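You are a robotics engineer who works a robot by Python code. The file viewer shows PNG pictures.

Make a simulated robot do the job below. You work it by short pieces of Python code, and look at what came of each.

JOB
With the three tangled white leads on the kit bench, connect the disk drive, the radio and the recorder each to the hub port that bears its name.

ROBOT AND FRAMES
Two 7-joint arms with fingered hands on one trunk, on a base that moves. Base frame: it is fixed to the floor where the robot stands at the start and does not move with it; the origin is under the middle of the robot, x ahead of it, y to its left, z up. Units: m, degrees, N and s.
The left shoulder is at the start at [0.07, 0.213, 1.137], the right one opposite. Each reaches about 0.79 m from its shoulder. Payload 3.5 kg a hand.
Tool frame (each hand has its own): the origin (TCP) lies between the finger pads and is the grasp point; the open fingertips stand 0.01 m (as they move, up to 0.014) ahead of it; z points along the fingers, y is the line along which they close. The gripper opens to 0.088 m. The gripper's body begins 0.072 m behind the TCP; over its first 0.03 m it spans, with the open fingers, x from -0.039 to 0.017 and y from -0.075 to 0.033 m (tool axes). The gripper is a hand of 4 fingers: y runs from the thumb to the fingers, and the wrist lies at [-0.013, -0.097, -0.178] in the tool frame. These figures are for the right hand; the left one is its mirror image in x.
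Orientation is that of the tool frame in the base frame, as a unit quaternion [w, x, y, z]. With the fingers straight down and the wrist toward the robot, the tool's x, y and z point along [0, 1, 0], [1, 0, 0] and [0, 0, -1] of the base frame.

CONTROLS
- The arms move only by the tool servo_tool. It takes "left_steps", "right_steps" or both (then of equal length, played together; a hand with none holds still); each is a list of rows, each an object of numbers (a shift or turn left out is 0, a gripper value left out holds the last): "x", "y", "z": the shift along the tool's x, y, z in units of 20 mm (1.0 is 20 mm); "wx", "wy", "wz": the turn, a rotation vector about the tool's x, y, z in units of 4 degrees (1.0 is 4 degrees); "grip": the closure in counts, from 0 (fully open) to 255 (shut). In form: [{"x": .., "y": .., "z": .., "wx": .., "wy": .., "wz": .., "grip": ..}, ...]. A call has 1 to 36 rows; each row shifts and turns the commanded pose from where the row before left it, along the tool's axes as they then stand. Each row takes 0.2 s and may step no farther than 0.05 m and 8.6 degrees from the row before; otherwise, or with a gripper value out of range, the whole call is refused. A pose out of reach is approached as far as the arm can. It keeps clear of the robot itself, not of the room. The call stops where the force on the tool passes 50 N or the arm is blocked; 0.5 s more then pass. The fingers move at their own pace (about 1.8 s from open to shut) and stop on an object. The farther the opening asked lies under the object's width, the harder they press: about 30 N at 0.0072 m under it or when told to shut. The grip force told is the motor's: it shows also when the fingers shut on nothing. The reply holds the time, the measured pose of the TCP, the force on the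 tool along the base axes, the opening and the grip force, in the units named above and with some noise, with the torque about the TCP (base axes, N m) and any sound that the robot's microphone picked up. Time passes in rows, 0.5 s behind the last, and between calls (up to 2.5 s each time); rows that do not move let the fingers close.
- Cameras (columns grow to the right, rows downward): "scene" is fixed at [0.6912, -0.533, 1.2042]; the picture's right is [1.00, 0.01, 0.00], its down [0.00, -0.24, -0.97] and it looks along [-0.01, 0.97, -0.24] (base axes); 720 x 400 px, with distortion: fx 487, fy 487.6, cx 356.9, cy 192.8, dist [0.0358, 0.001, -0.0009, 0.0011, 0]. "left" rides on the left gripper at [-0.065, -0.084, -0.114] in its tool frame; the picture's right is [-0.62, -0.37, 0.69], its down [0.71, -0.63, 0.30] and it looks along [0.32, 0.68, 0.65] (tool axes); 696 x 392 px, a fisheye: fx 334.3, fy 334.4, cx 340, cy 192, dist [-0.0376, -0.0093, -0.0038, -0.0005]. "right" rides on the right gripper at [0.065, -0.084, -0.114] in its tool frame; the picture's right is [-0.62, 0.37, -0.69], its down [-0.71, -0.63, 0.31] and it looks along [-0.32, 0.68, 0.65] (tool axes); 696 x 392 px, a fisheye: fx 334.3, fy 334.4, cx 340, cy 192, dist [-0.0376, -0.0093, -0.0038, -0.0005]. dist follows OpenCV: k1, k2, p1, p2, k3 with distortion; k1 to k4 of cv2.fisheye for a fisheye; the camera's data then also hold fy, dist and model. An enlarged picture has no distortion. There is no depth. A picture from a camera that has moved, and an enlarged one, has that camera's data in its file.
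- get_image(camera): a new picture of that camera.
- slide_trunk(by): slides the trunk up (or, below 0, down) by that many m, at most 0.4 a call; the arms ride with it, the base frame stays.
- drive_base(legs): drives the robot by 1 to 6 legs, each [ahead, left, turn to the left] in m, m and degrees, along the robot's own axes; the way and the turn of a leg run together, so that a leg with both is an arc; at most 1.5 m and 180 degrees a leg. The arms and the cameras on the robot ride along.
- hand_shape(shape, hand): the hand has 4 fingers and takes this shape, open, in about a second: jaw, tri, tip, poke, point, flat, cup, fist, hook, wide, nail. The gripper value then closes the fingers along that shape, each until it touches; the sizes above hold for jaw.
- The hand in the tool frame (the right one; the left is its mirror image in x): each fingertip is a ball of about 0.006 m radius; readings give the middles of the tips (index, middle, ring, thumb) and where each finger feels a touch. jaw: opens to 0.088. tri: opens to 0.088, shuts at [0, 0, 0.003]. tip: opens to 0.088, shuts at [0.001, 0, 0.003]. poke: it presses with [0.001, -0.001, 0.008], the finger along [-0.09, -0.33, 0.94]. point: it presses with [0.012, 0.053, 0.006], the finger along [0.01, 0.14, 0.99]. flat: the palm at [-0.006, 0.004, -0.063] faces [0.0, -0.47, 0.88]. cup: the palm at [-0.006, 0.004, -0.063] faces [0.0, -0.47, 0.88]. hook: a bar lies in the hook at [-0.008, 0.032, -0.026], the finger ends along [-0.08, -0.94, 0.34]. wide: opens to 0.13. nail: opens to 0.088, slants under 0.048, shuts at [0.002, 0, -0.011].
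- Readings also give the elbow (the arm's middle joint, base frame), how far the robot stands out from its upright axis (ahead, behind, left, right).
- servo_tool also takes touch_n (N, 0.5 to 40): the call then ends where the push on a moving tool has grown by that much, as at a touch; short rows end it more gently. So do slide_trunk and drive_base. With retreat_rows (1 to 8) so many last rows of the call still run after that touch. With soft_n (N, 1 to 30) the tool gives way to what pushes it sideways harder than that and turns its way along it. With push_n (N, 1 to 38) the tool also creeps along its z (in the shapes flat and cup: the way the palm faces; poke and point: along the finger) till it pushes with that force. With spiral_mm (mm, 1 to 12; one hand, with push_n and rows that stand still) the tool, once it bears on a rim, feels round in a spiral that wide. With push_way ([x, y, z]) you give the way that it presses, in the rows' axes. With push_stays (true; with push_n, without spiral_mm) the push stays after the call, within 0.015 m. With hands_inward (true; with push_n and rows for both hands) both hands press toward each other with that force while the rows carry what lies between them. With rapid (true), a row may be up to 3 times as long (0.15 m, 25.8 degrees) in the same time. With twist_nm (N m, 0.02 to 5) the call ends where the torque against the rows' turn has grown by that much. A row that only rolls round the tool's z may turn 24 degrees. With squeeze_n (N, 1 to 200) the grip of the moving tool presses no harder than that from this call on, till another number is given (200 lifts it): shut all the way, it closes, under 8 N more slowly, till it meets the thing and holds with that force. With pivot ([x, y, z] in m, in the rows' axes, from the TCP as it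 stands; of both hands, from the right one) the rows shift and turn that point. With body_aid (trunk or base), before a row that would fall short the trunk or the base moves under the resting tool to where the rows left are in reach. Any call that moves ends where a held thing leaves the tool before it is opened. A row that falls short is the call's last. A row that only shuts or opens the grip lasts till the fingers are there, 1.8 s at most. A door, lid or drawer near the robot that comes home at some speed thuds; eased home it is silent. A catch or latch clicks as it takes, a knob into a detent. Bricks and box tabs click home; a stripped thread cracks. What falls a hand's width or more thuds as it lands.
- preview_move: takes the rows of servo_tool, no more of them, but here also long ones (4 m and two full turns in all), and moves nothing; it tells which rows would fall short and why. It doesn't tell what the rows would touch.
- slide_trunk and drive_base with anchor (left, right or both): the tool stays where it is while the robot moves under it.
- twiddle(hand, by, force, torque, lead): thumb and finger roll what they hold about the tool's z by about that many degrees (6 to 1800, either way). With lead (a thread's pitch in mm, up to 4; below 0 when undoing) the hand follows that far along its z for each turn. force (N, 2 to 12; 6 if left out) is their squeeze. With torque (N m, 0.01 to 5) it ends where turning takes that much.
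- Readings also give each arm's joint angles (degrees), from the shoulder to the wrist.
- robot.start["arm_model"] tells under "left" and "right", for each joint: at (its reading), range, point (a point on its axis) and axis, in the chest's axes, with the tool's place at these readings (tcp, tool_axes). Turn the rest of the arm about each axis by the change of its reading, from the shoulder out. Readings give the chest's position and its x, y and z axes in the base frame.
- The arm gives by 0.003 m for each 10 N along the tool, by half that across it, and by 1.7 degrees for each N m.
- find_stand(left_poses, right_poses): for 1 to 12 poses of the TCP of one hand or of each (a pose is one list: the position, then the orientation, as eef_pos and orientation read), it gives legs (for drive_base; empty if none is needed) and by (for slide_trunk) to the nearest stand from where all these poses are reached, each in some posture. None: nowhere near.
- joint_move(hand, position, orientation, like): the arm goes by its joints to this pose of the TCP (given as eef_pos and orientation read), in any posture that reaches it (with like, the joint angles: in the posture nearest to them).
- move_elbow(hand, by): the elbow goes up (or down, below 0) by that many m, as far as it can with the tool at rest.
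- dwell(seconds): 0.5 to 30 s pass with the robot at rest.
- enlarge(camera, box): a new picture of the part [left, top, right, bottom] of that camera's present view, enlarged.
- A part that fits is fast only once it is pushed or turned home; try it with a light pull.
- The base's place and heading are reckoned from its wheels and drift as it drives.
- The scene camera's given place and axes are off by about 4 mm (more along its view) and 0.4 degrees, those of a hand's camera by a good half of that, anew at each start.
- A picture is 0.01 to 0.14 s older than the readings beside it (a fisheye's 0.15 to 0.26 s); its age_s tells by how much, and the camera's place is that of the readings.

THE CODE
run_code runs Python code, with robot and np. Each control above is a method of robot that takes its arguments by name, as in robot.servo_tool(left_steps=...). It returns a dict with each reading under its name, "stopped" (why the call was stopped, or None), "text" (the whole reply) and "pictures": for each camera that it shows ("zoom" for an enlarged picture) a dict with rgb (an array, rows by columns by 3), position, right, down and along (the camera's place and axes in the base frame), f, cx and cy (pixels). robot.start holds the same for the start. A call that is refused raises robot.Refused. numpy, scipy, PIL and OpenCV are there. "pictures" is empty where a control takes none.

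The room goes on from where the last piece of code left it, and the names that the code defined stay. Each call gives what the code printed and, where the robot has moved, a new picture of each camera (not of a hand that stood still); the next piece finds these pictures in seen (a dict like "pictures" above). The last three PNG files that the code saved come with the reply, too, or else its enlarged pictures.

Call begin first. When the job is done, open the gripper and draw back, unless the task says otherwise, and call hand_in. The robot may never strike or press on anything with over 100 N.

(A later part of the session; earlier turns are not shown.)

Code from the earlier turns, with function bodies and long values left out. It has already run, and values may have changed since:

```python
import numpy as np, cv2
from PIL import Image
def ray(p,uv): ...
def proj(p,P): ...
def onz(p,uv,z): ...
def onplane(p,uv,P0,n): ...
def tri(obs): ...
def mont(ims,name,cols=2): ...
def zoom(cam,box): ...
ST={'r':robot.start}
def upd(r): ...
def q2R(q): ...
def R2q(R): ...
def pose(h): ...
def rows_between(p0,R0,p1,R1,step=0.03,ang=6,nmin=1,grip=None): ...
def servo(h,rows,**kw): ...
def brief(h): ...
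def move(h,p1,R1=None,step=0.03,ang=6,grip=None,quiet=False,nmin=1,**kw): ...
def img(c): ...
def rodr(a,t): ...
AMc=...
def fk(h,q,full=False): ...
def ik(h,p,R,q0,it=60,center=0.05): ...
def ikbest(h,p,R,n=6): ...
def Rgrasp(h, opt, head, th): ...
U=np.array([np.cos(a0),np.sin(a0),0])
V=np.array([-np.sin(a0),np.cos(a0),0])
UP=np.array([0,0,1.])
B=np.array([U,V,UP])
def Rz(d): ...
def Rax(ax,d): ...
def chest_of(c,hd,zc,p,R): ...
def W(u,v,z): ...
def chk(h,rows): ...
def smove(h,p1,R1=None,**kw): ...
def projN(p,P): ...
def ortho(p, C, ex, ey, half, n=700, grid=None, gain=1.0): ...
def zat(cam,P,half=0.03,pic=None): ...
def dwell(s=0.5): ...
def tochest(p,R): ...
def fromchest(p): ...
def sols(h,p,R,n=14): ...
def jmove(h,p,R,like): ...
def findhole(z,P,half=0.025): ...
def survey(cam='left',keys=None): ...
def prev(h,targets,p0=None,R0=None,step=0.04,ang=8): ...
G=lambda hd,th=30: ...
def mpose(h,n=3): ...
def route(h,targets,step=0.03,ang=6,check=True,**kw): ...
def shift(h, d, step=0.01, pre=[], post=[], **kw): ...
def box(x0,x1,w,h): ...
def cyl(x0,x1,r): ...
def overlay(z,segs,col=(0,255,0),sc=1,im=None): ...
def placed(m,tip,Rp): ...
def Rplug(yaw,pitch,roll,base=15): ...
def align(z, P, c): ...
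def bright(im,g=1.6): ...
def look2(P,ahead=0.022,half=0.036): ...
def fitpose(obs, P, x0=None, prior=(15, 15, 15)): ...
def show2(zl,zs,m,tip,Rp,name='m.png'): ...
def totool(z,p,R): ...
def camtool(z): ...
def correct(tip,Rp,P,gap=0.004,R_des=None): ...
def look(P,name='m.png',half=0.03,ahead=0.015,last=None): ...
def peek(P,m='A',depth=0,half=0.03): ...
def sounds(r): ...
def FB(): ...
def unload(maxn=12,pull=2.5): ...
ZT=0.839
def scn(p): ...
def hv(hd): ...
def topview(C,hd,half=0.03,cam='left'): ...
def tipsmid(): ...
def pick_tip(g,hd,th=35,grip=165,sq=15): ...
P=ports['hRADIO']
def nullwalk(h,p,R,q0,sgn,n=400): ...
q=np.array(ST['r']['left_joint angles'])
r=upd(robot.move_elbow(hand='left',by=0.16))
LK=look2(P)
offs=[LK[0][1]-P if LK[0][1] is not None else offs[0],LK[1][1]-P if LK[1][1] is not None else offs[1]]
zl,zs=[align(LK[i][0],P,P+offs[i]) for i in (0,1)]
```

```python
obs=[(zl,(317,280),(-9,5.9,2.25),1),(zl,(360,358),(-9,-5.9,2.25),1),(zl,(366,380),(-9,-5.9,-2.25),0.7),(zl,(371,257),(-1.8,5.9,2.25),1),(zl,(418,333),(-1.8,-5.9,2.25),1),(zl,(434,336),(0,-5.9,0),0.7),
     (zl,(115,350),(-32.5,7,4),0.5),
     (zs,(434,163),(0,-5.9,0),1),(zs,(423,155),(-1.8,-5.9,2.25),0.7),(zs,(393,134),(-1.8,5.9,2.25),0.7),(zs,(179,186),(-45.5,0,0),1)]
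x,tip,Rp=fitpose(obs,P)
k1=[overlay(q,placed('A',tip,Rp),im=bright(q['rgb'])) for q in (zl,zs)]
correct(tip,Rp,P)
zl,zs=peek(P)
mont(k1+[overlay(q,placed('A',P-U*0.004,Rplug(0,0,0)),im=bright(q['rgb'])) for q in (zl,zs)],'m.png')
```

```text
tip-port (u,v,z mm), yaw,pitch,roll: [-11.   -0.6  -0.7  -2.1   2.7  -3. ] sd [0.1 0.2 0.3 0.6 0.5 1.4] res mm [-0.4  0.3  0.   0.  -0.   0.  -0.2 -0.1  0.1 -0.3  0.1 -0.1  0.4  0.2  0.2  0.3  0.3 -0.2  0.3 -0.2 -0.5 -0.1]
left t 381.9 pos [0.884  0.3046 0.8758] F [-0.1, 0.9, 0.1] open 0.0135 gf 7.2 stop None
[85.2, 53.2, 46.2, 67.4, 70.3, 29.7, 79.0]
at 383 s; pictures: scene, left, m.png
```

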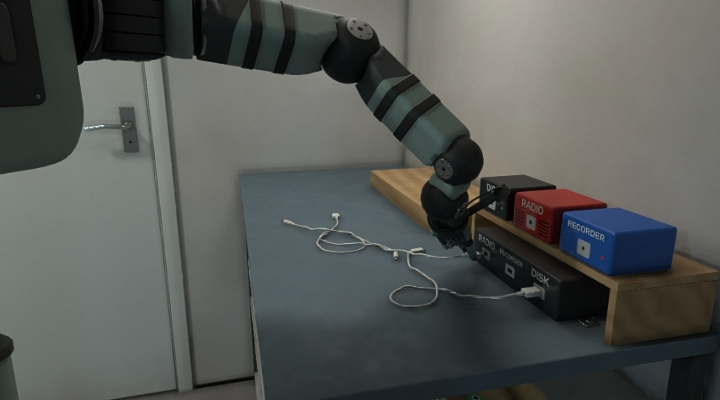

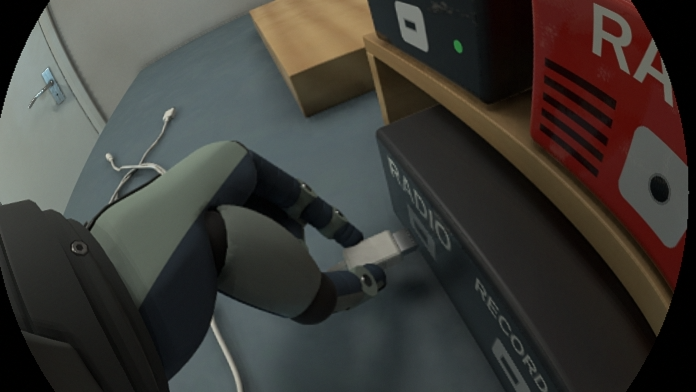

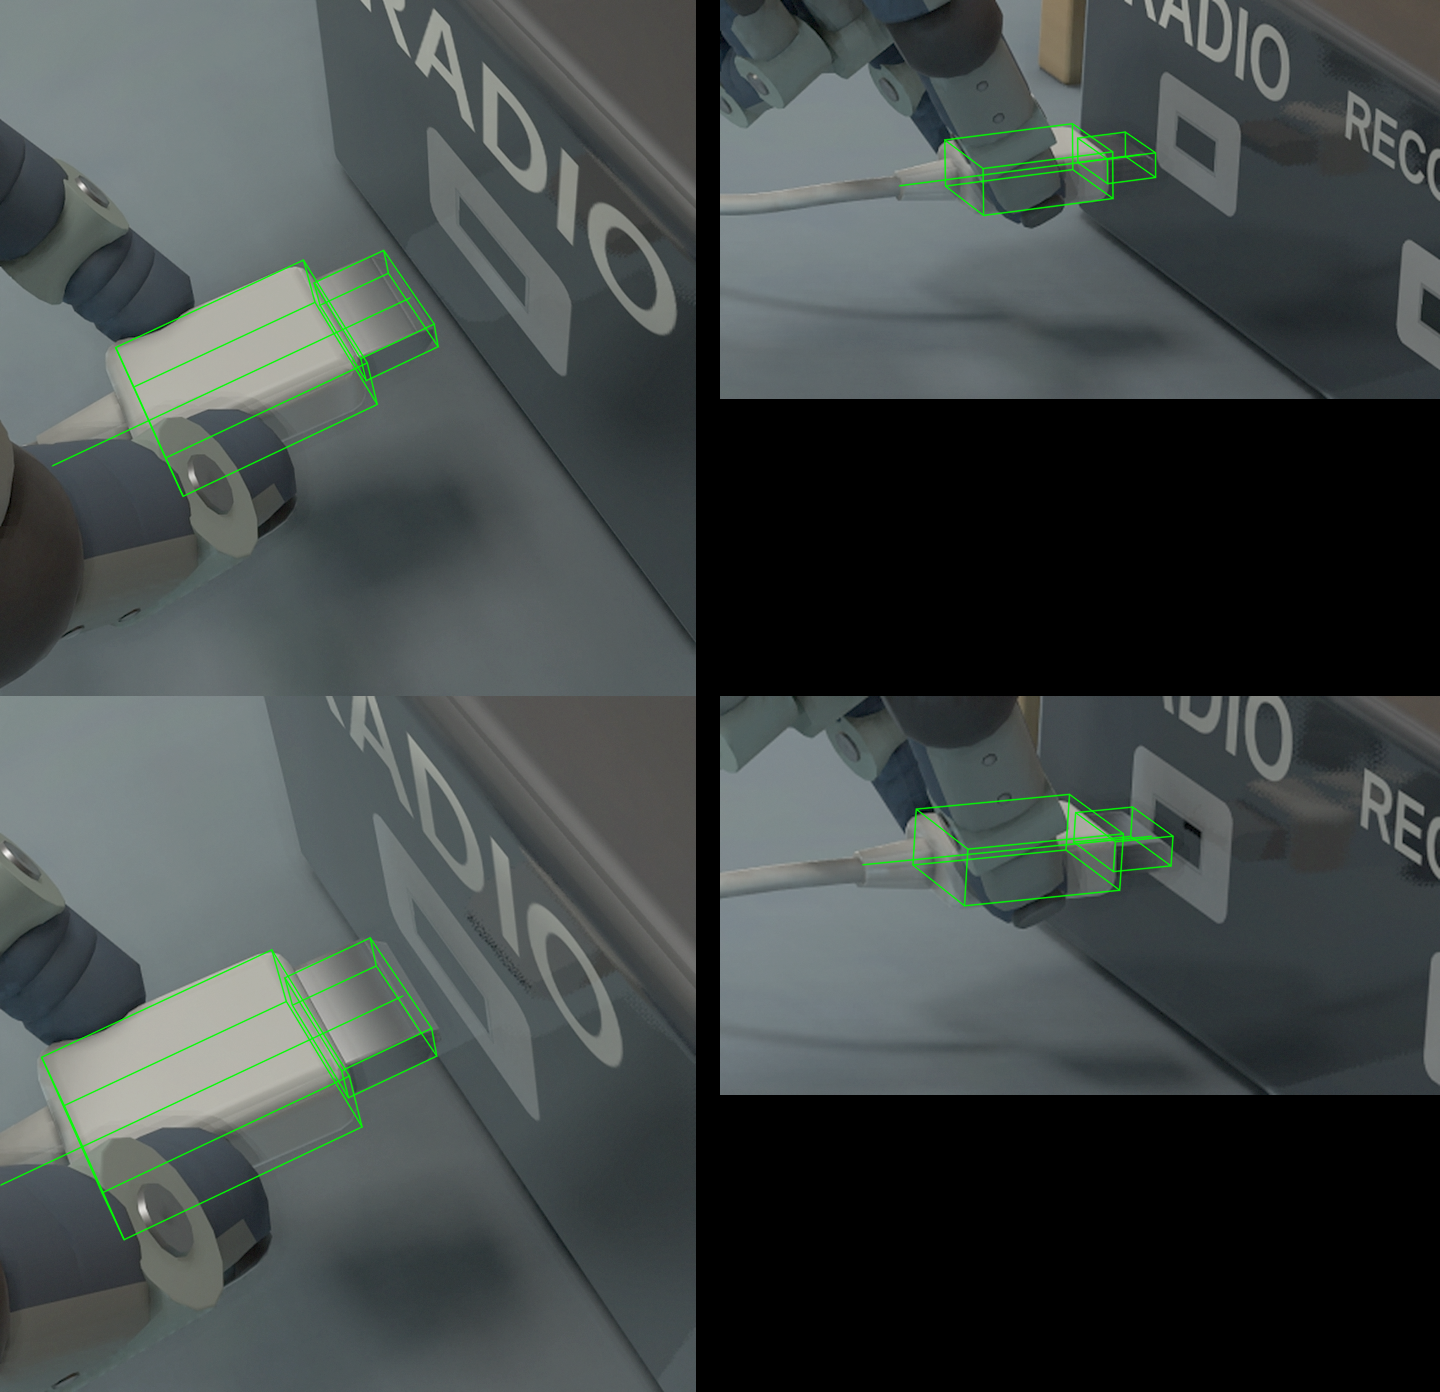

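```python
shift('left',UP*0.0005); p_start=pose('left')[0]
r=shift('left',U*0.018,step=0.0008,touch_n=7); brief('left'); print(B@(pose('left')[0]-p_start)*1000,FB(), sounds(r))
zl,zs=peek(P)
```

```text
left t 389.0 pos [0.8924 0.3083 0.8769] F [-3.3, 0.0, 0.1] open 0.0114 gf 14.6 stop stopped in row 16 (left hand): the force on the tool changed by as much as was asked; the commanded pose now lies on the row's line, as far along as the tool got
[7.8347 1.4207 1.5   ] [-3.1876  0.8541  0.1   ] []
at 390 s; pictures: scene, left, m.png
```

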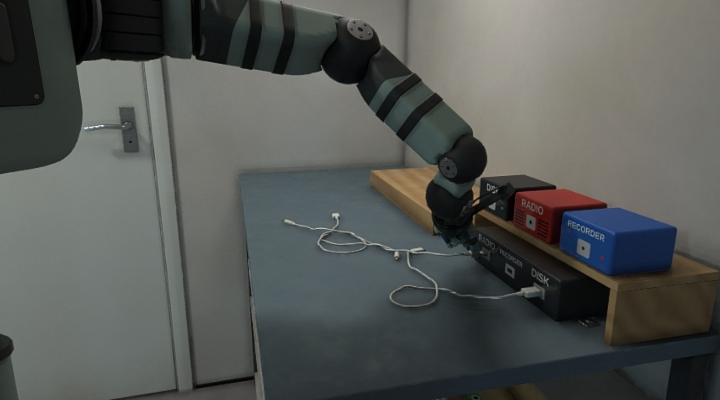

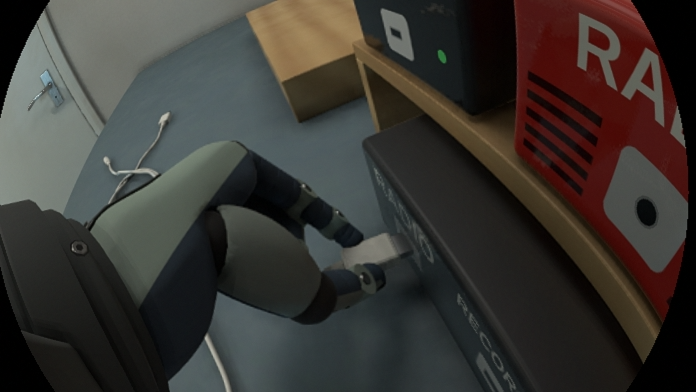

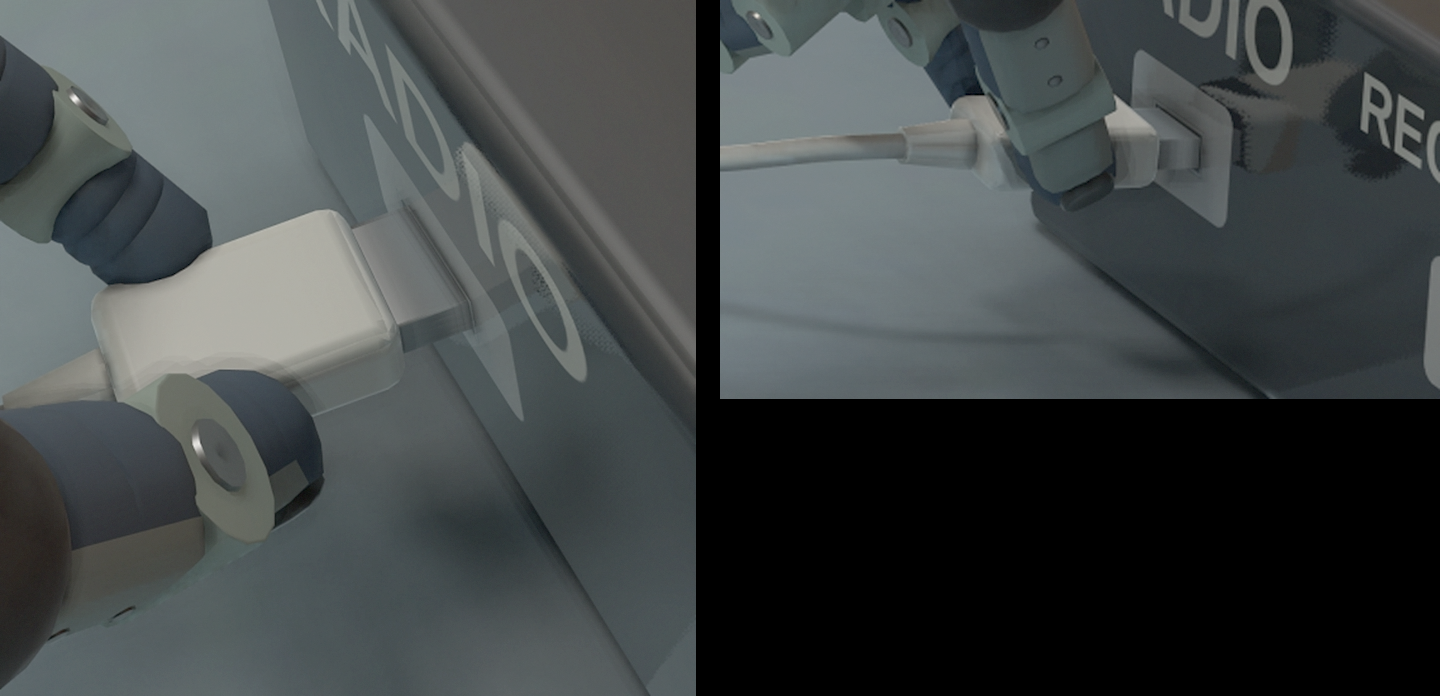

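```python
obs=[(zl,(352,230),(-9,5.9,2.25),1),(zl,(398,325),(-9,-5.9,2.25),1),(zl,(404,352),(-9,-5.9,-2.25),0.7),(zl,(101,294),(-32.5,7,4),0.7),(zl,(331,215),(-9.8,7,4),0.5),
     (zs,(478,141),(-2.5,-5.9,2.25),0.5),(zs,(478,168),(-2.5,-5.9,-2.25),0.5),(zs,(183,146),(-45.5,0,0),1)]
x,tip,Rp=fitpose(obs,P)
d=-(Rp@[-0.022,0,0]-Rplug(0,0,0)@[-0.022,0,0]); print('shift',B@d*1000)
shift('left',d,step=0.0007,squeeze_n=25); p_start=pose('left')[0]
r=shift('left',U*0.016,step=0.0007,touch_n=10); brief('left'); print(B@(pose('left')[0]-p_start)*1000,FB(), sounds(r))
zl,zs=peek(P)
```

```text
tip-port (u,v,z mm), yaw,pitch,roll: [ 2.9  2.2 -0.6 -0.  -3.6  3.2] sd [0.1 0.4 0.5 0.8 0.7 2.7] res mm [-0.3 -0.1  0.7  0.   0.3 -0.1  1.   0.8  0.2 -0.1 -0.3 -0.3 -0.7 -0.1 -0.7 -0.3]
shift [-0.0438 -0.0046 -1.3871]
left t 396.6 pos [0.8987 0.3081 0.8762] F [-6.3, -3.3, 1.3] open 0.0093 gf 25.0 stop stopped in row 18 (left hand): the force on the tool changed by as much as was asked; the commanded pose now lies on the row's line, as far along as the tool got
[ 5.442  -0.9405  0.4   ] [-6.9394 -1.557   1.3   ] ['heard: snap']
at 397 s; pictures: scene, left, m.png
```

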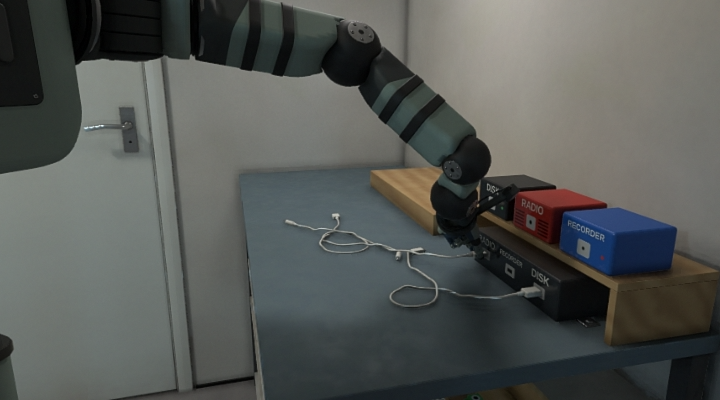

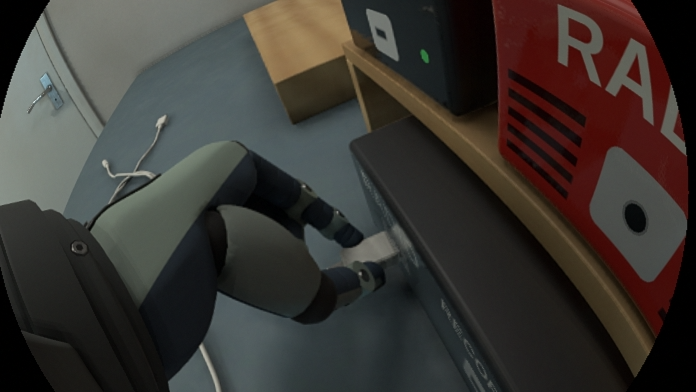

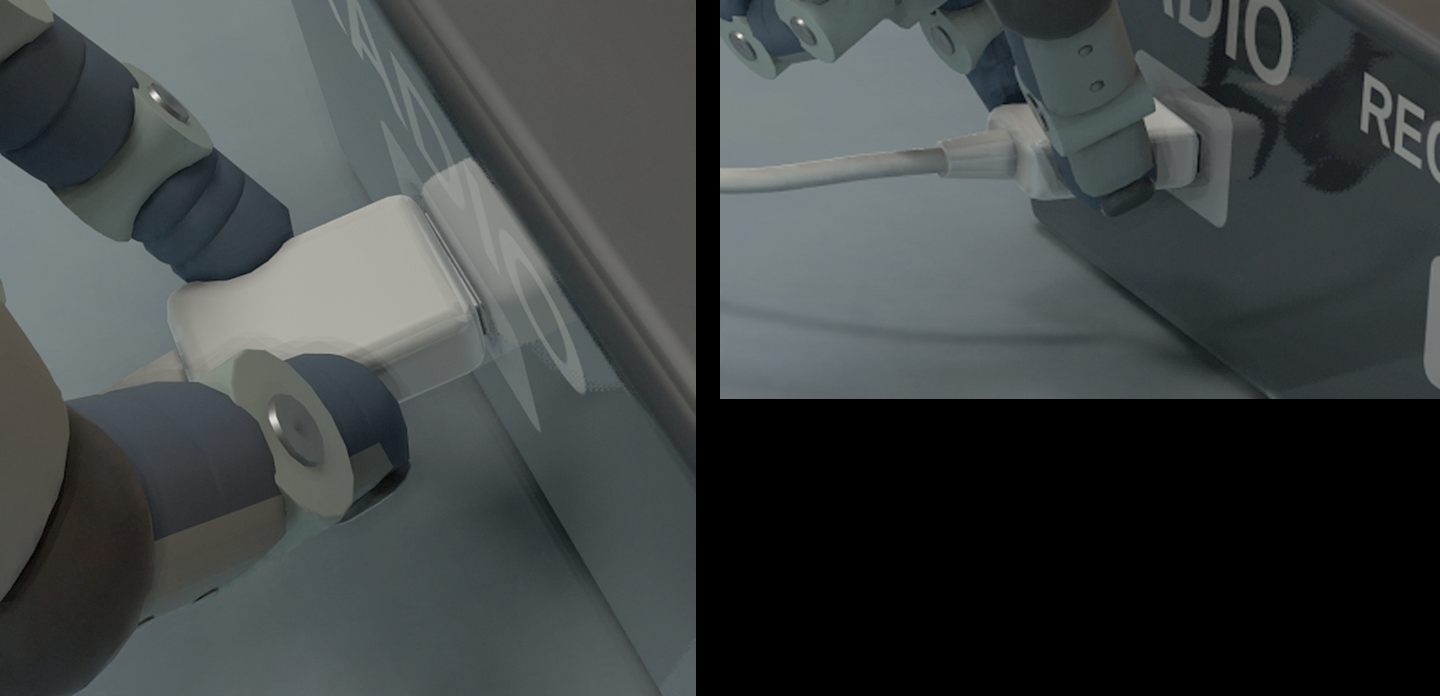

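```python
r=shift('left',U*0.006,step=0.0006,touch_n=9); brief('left'); print(B@(pose('left')[0]-p_start)*1000,FB(), sounds(r))
zl,zs=peek(P); k1=[bright(zl['rgb']),bright(zs['rgb'])]
unload()
shift('left',U*0.0012,step=0.001)
servo('left',[{'grip':160}])
p,R=pose('left')
route('left',[(p-U*0.010+UP*0.02,R),(p-U*0.035+UP*0.045,R)],step=0.006)
zl,zs=peek(P); mont(k1+[bright(zl['rgb']),bright(zs['rgb'])],'m.png')
```

```text
left t 401.9 pos [0.9003 0.3094 0.875 ] F [-14.7, -4.8, 1.1] open 0.0093 gf 25.6 stop None
[ 7.3239 -0.0989 -0.8   ] [-15.4414  -0.8318   1.1   ] []
[ 7.  -0.4 -0.9] [-11.3  -1.3   1. ] []
[ 6.4 -1.5 -1.2] [-7.1 -1.4  0.2] []
[ 6.  -1.1 -1.4] [-3.3 -0.4  1.5] []
[ 5.9  0.3 -1.3] [ 0.1 -1.4  0.7] []
[ 5.6  0.3 -1.6] [ 1.3 -1.1  0.7] []
[ 5.4  0.4 -1.3] [ 2.  -1.1 -0.5] []
[ 5.   0.2 -1.4] [ 4.4  0.1 -1. ] []
[1, 2] every row is in reach
left t 419.0 pos [0.865  0.2996 0.9203] F [-0.1, -0.5, -0.1] open 0.0321 gf 0.1 stop None
  err [ 1.8 -0.7  0. ] 0.0 [97.4, 56.5, 38.7, 80.8, 76.9, 29.9, 85.8]
at 420 s; pictures: scene, left, m.png
```

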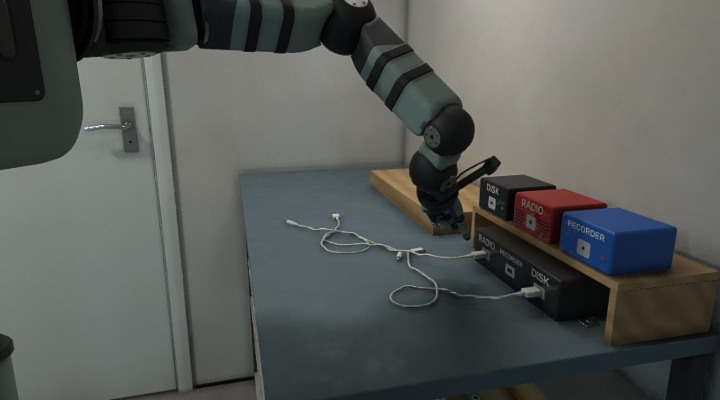

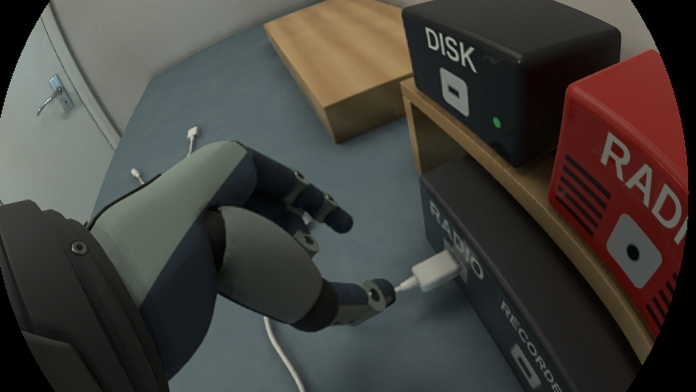

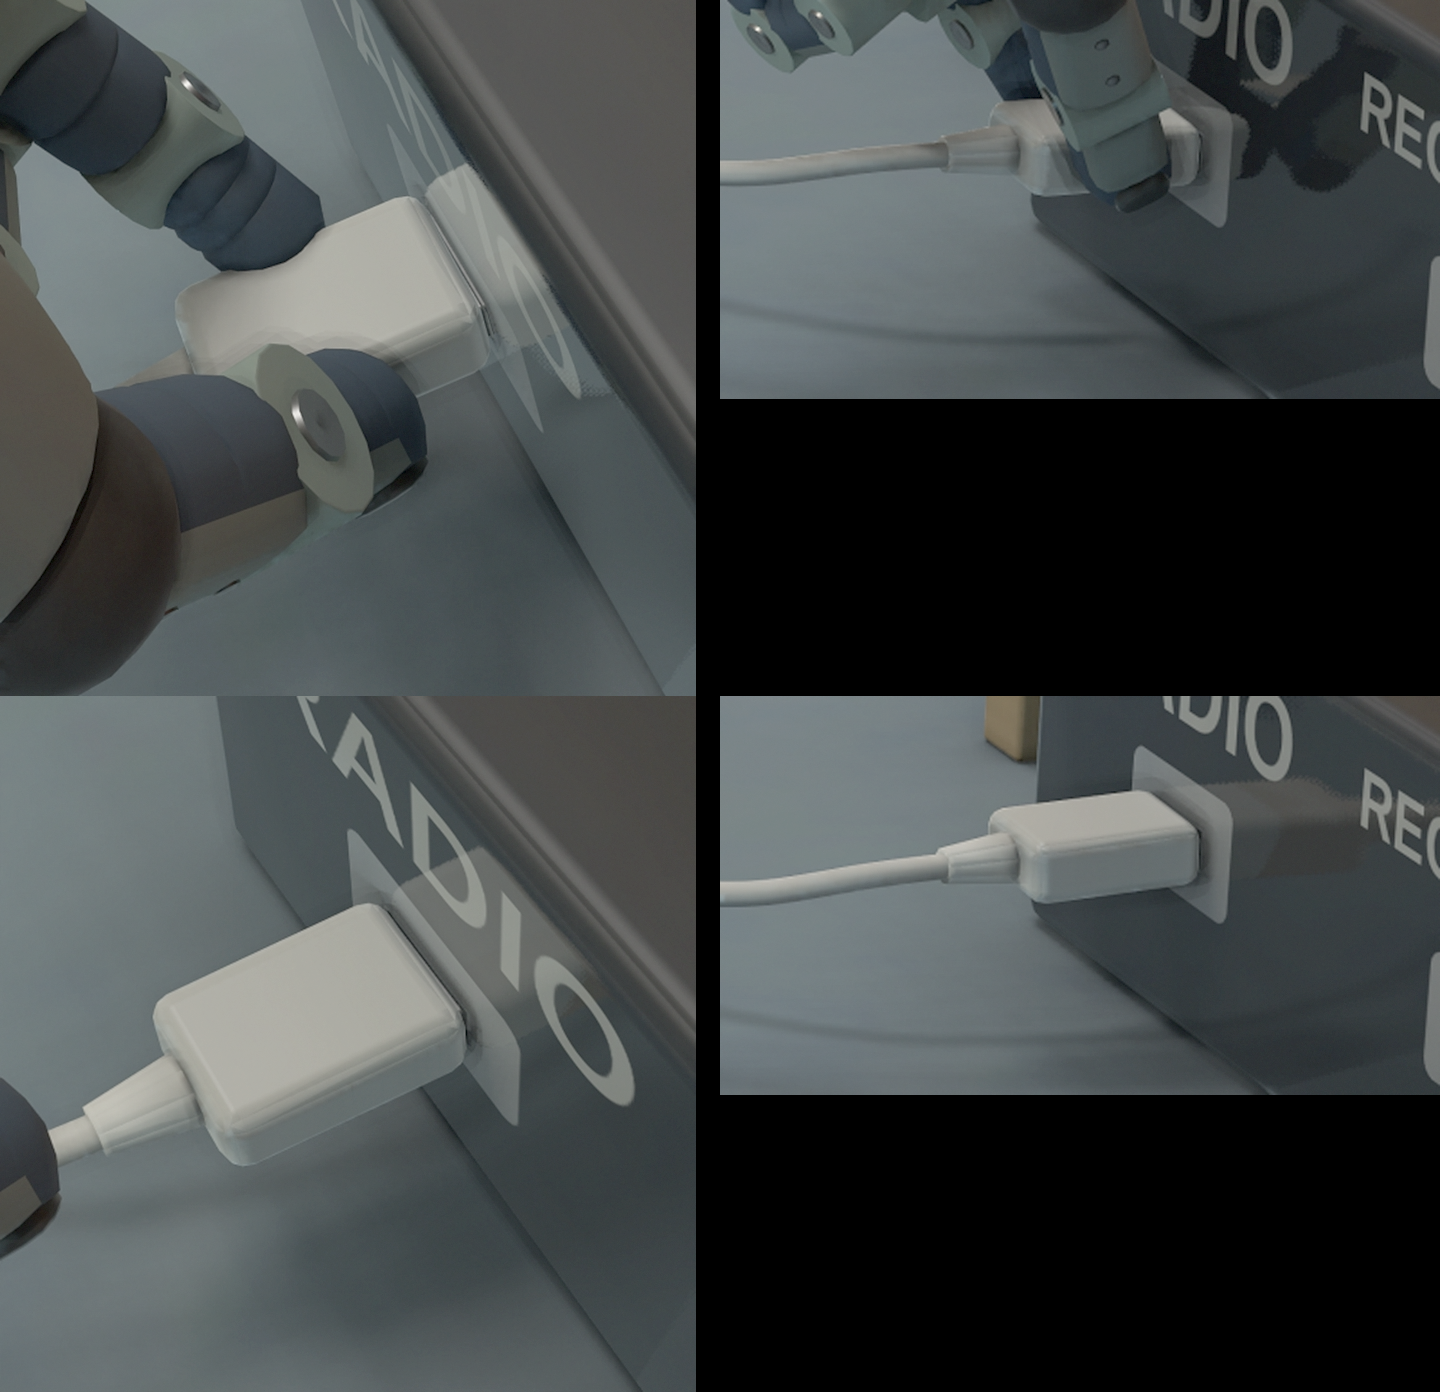

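```python
route('left',[(W(0.85,0.15,1.0),G(30,30)),(W(0.78,0.20,1.0),G(60,20))])
L=img('left')
zt=zat('left',W(0.78,0.28,ZT),0.16,L)
mont([bright(ortho(L,W(0.78,0.27,ZT+0.003),-V,U,0.24,grid=0.05),1.2),bright(zt['rgb'],1.2)],'m.png')
```

```text
[4, 8] every row is in reach
left t 426.0 pos [0.6997 0.397  0.9988] F [-0.7, 0.4, 0.4] open 0.032 gf 0.1 stop None
  err [-2.   1.9 -1.2] 0.21 [143.4, 52.9, -18.9, 96.9, 69.9, -16.5, 105.3]
at 426 s; pictures: scene, left, m.png
```

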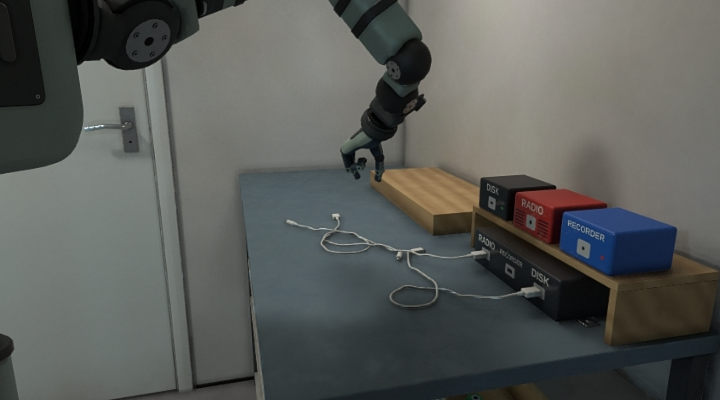

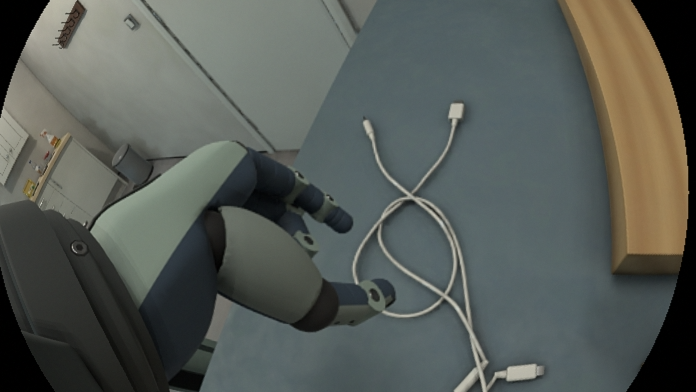

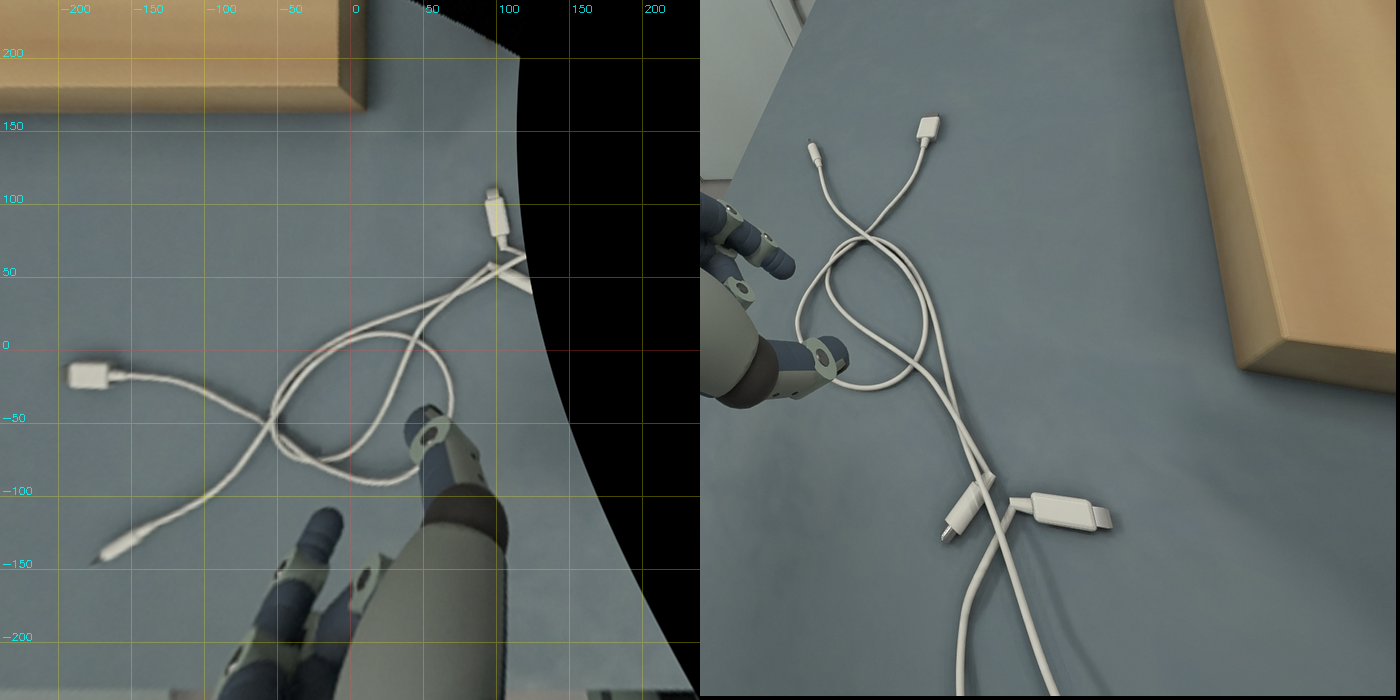

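```python
zs_=[zat('left',W(0.725,0.31,ZT),0.045,L),zat('left',W(0.79,0.225,ZT),0.05,L)]
mont([bright(z['rgb'],1.2) for z in zs_],'m.png')
```

```text
at 429 s; pictures: m.png
```

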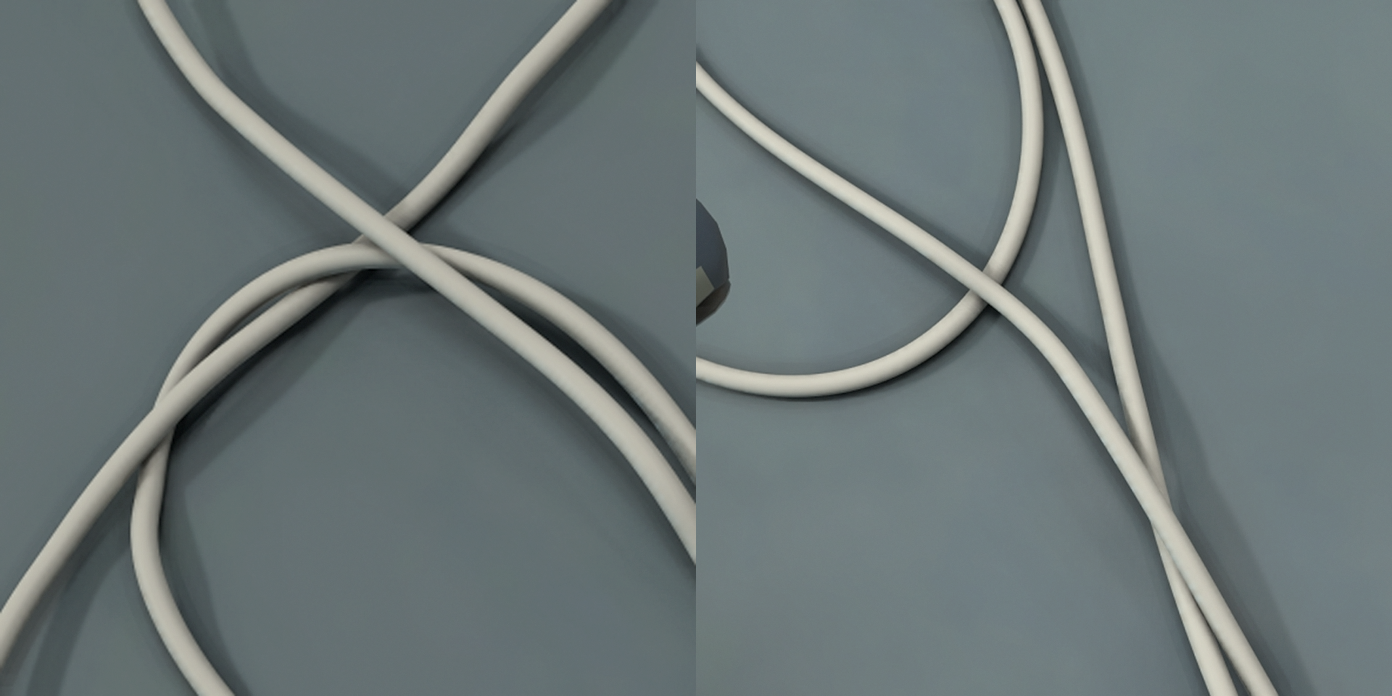

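```python
pA=W(0.763,0.448,0.85)
for hd,th in [(105,35),(105,25),(105,10),(-75,0),(-75,-15),(-75,15)]:
    print(hd,th)
    for mg,q,el in sols('left',pA,G(hd,th),10)[:3]: print('   ',round(mg),np.round(q),'elbow(chest)',np.round(el,2))
for dv in (0.0,0.1,0.2):
  for hd in (-25,0,20):
    print(dv,hd,[round(ikbest('left',*chest_of(W(0.22,-0.13+dv,0),hd,zc,pA,G(105,35)),n=4)[0]) for zc in (1.14,1.26)])
```

```text
105 35
105 25
105 10
-75 0
    19 [130. 115.   1.  21.  -1. -44. -81.] elbow(chest) [-0.01  0.48 -0.1 ]
    18 [ -7.  60. -35.  20.  -5.  65.  93.] elbow(chest) [ 0.03  0.47 -0.13]
-75 -15
    49 [ 11.  44. -56.  52.   7.  66.  98.] elbow(chest) [ 0.09  0.43 -0.19]
    47 [ 23.  53. -49.  49. -27.  61.  55.] elbow(chest) [ 0.11  0.46 -0.15]
    40 [130.  96. -66.  44. -40.   2. -33.] elbow(chest) [ 0.03  0.5  -0.05]
-75 15
0.0 -25 [14, -11]
0.0 0 [-4, -9]
0.0 20 [-9, -13]
0.1 -25 [26, 17]
0.1 0 [25, -6]
0.1 20 [-6, -11]
0.2 -25 [22, 25]
0.2 0 [28, 2]
0.2 20 [-4, -7]
at 429 s; pictures: none, as the robot has not moved
```

```python
def drive_uv(du,dv,turn=0,**kw):
    hd=np.radians(ST['r']['robot x, y, heading'][2]); d=du*U+dv*V
    leg=[float(d[0]*np.cos(hd)+d[1]*np.sin(hd)),float(-d[0]*np.sin(hd)+d[1]*np.cos(hd)),0.0]
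    legs=[leg]+([[0,0,turn]] if turn else [])
    r=upd(robot.drive_base(legs=legs,**kw)); x=r['robot x, y, heading']; print('base',np.round((B@np.array([x[0],x[1],0]))[:2],3),x[2],r['stopped'],sounds(r)); return r
route('left',[(W(0.77,0.18,0.98),G(70,30))])
drive_uv(-0.005,0.2)
hdA=105; Cc=W(0.763,0.448,ZT+0.0085)
route('left',[(Cc-hv(hdA)[0]*0.035+UP*0.06,G(hdA,35))])
Image.fromarray(topview(Cc,hdA,0.035)).save('o.png')
```

```text
[2] every row is in reach
left t 432.9 pos [0.6989 0.3701 0.9791] F [0.1, 0.4, 0.7] open 0.032 gf 0.1 stop None
  err [ 1.7 -3.1 -0.9] 0.54 [129.2, 48.6, -9.5, 96.9, 70.1, -19.5, 126.2]
base [0.211 0.069] -26.0 None []
[5] every row is in reach
left t 438.2 pos [0.6304 0.5948 0.9061] F [0.1, 0.1, -0.2] open 0.032 gf 0.0 stop None
  err [ 0.3 -1.6 -1.4] 0.15 [89.7, 47.2, -0.5, 54.0, 67.0, -56.4, 133.9]
at 439 s; pictures: scene, right, left, o.png
```

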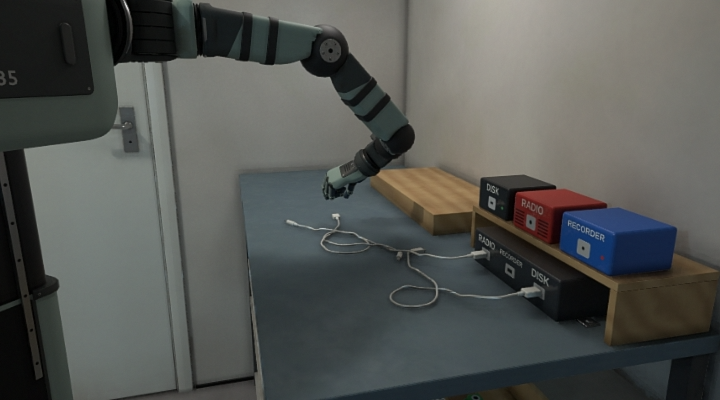

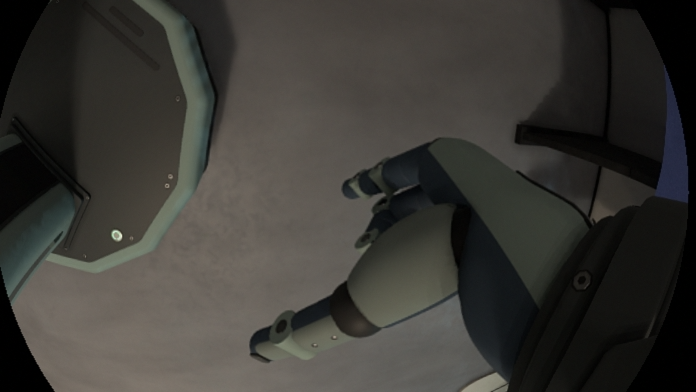

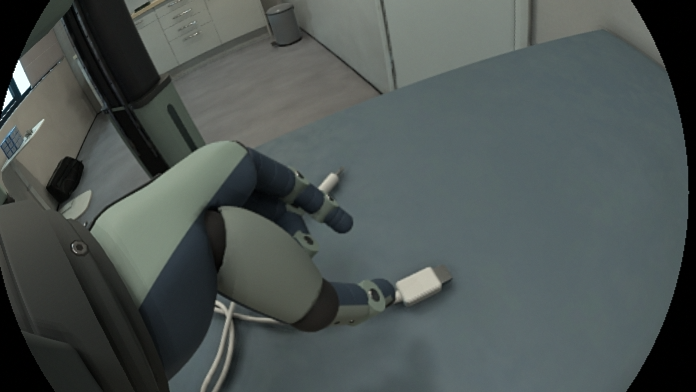

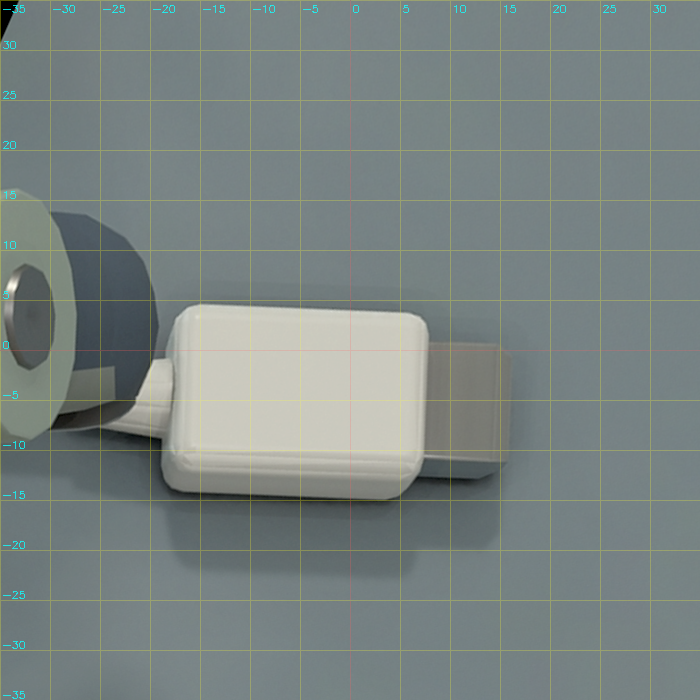

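```python
e1,e2=hv(hdA); gA=Cc+e1*(-0.007)+e2*(-0.0036); hdA=102.8
pick_tip(gA,hdA,sq=20)
```

```text
[2] every row is in reach
left t 443.9 pos [0.6264 0.6236 0.8653] F [0.6, -1.1, 0.1] open 0.0311 gf 0.0 stop None
  err [-0.5  1.6  0.6] 0.25 [76.7, 46.9, 1.3, 44.5, 58.0, -59.2, 136.4]
left t 448.1 pos [0.6285 0.6214 0.8513] F [0.5, -0.3, 0.5] open 0.0309 gf 0.0 stop stopped in row 15 (left hand): the force on the tool changed by as much as was asked; the commanded pose now lies on the row's line, as far along as the tool got
left t 450.9 pos [0.6272 0.6222 0.8512] F [0.7, 0.2, 0.1] open 0.0147 gf 8.9 stop None
left t 453.1 pos [0.6286 0.6214 0.8706] F [0.4, -1.0, 0.0] open 0.0141 gf 8.7 stop None
[[-0.001, 0.0133, 0.0028], [0.0075, -0.0023, -0.0487], [0.0205, -0.004, -0.0551], [-0.0011, -0.0125, 0.0017]] [[-0.0012, 0.0092, 0.0024], None, None, [-0.0006, -0.0082, 0.0016]]
at 454 s; pictures: scene, left, m.png
```

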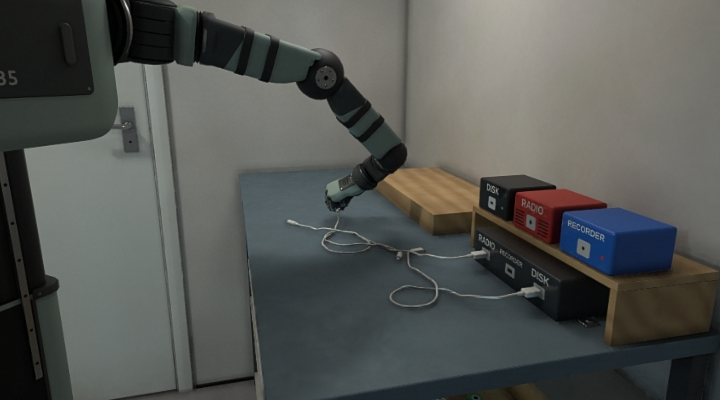

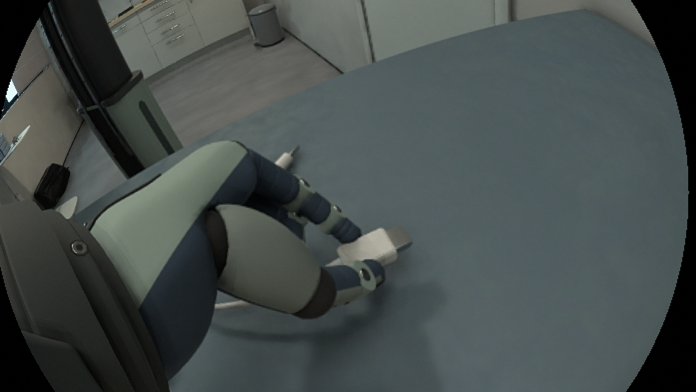

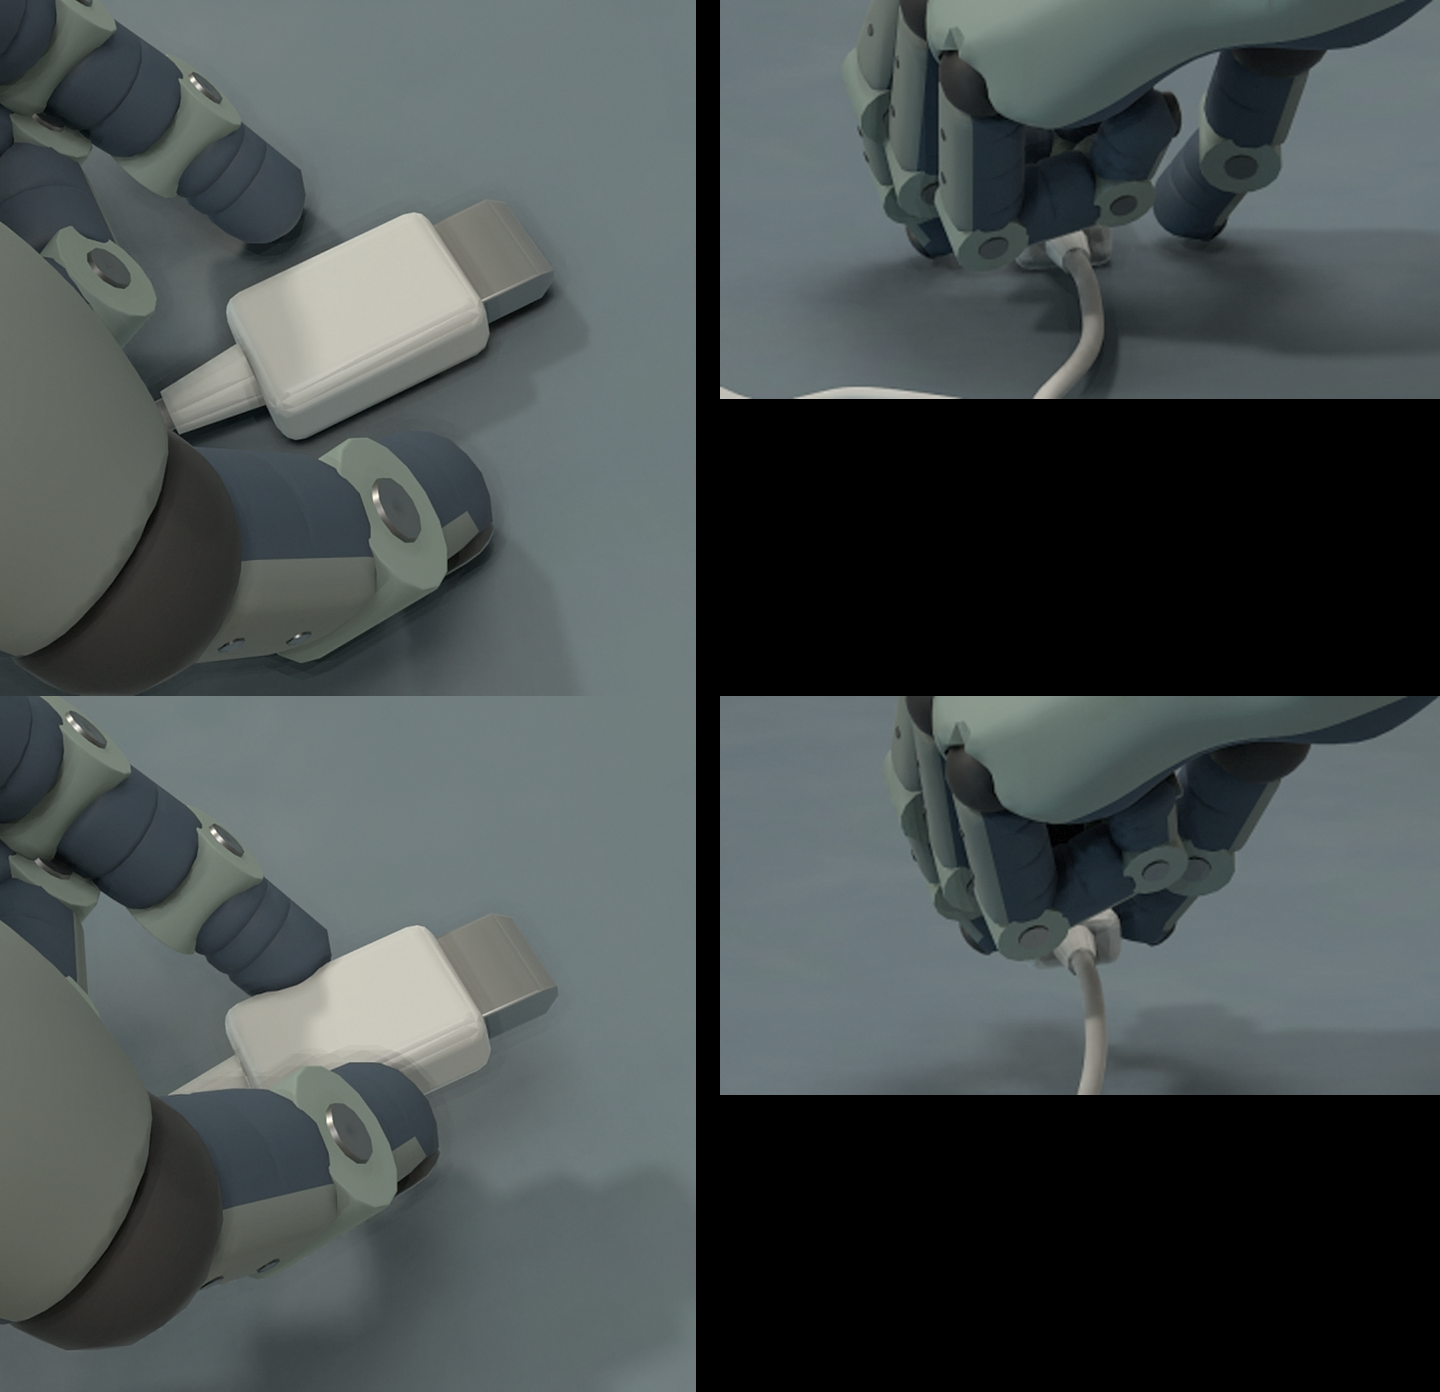

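```python
shift('left',[0,0,0.012],step=0.005)
ims=[]
for i in range(2):
    r=drive_uv(0,0.11,touch_n=4); brief('left')
    ims.append(bright(zoom('scene',[260,180,440,280])['rgb'],1.2))
    if r['stopped']: break
mont(ims,'m.png')
```

```text
base [0.212 0.182] -26.1 None []
left t 459.9 pos [0.5976 0.7282 0.883 ] F [0.5, -0.1, 0.6] open 0.0137 gf 9.0 stop None
base [0.206 0.293] -26.0 None []
left t 463.0 pos [0.5655 0.8345 0.8828] F [0.4, -0.3, -0.9] open 0.0137 gf 8.9 stop None
at 463 s; pictures: scene, right, left, m.png
```

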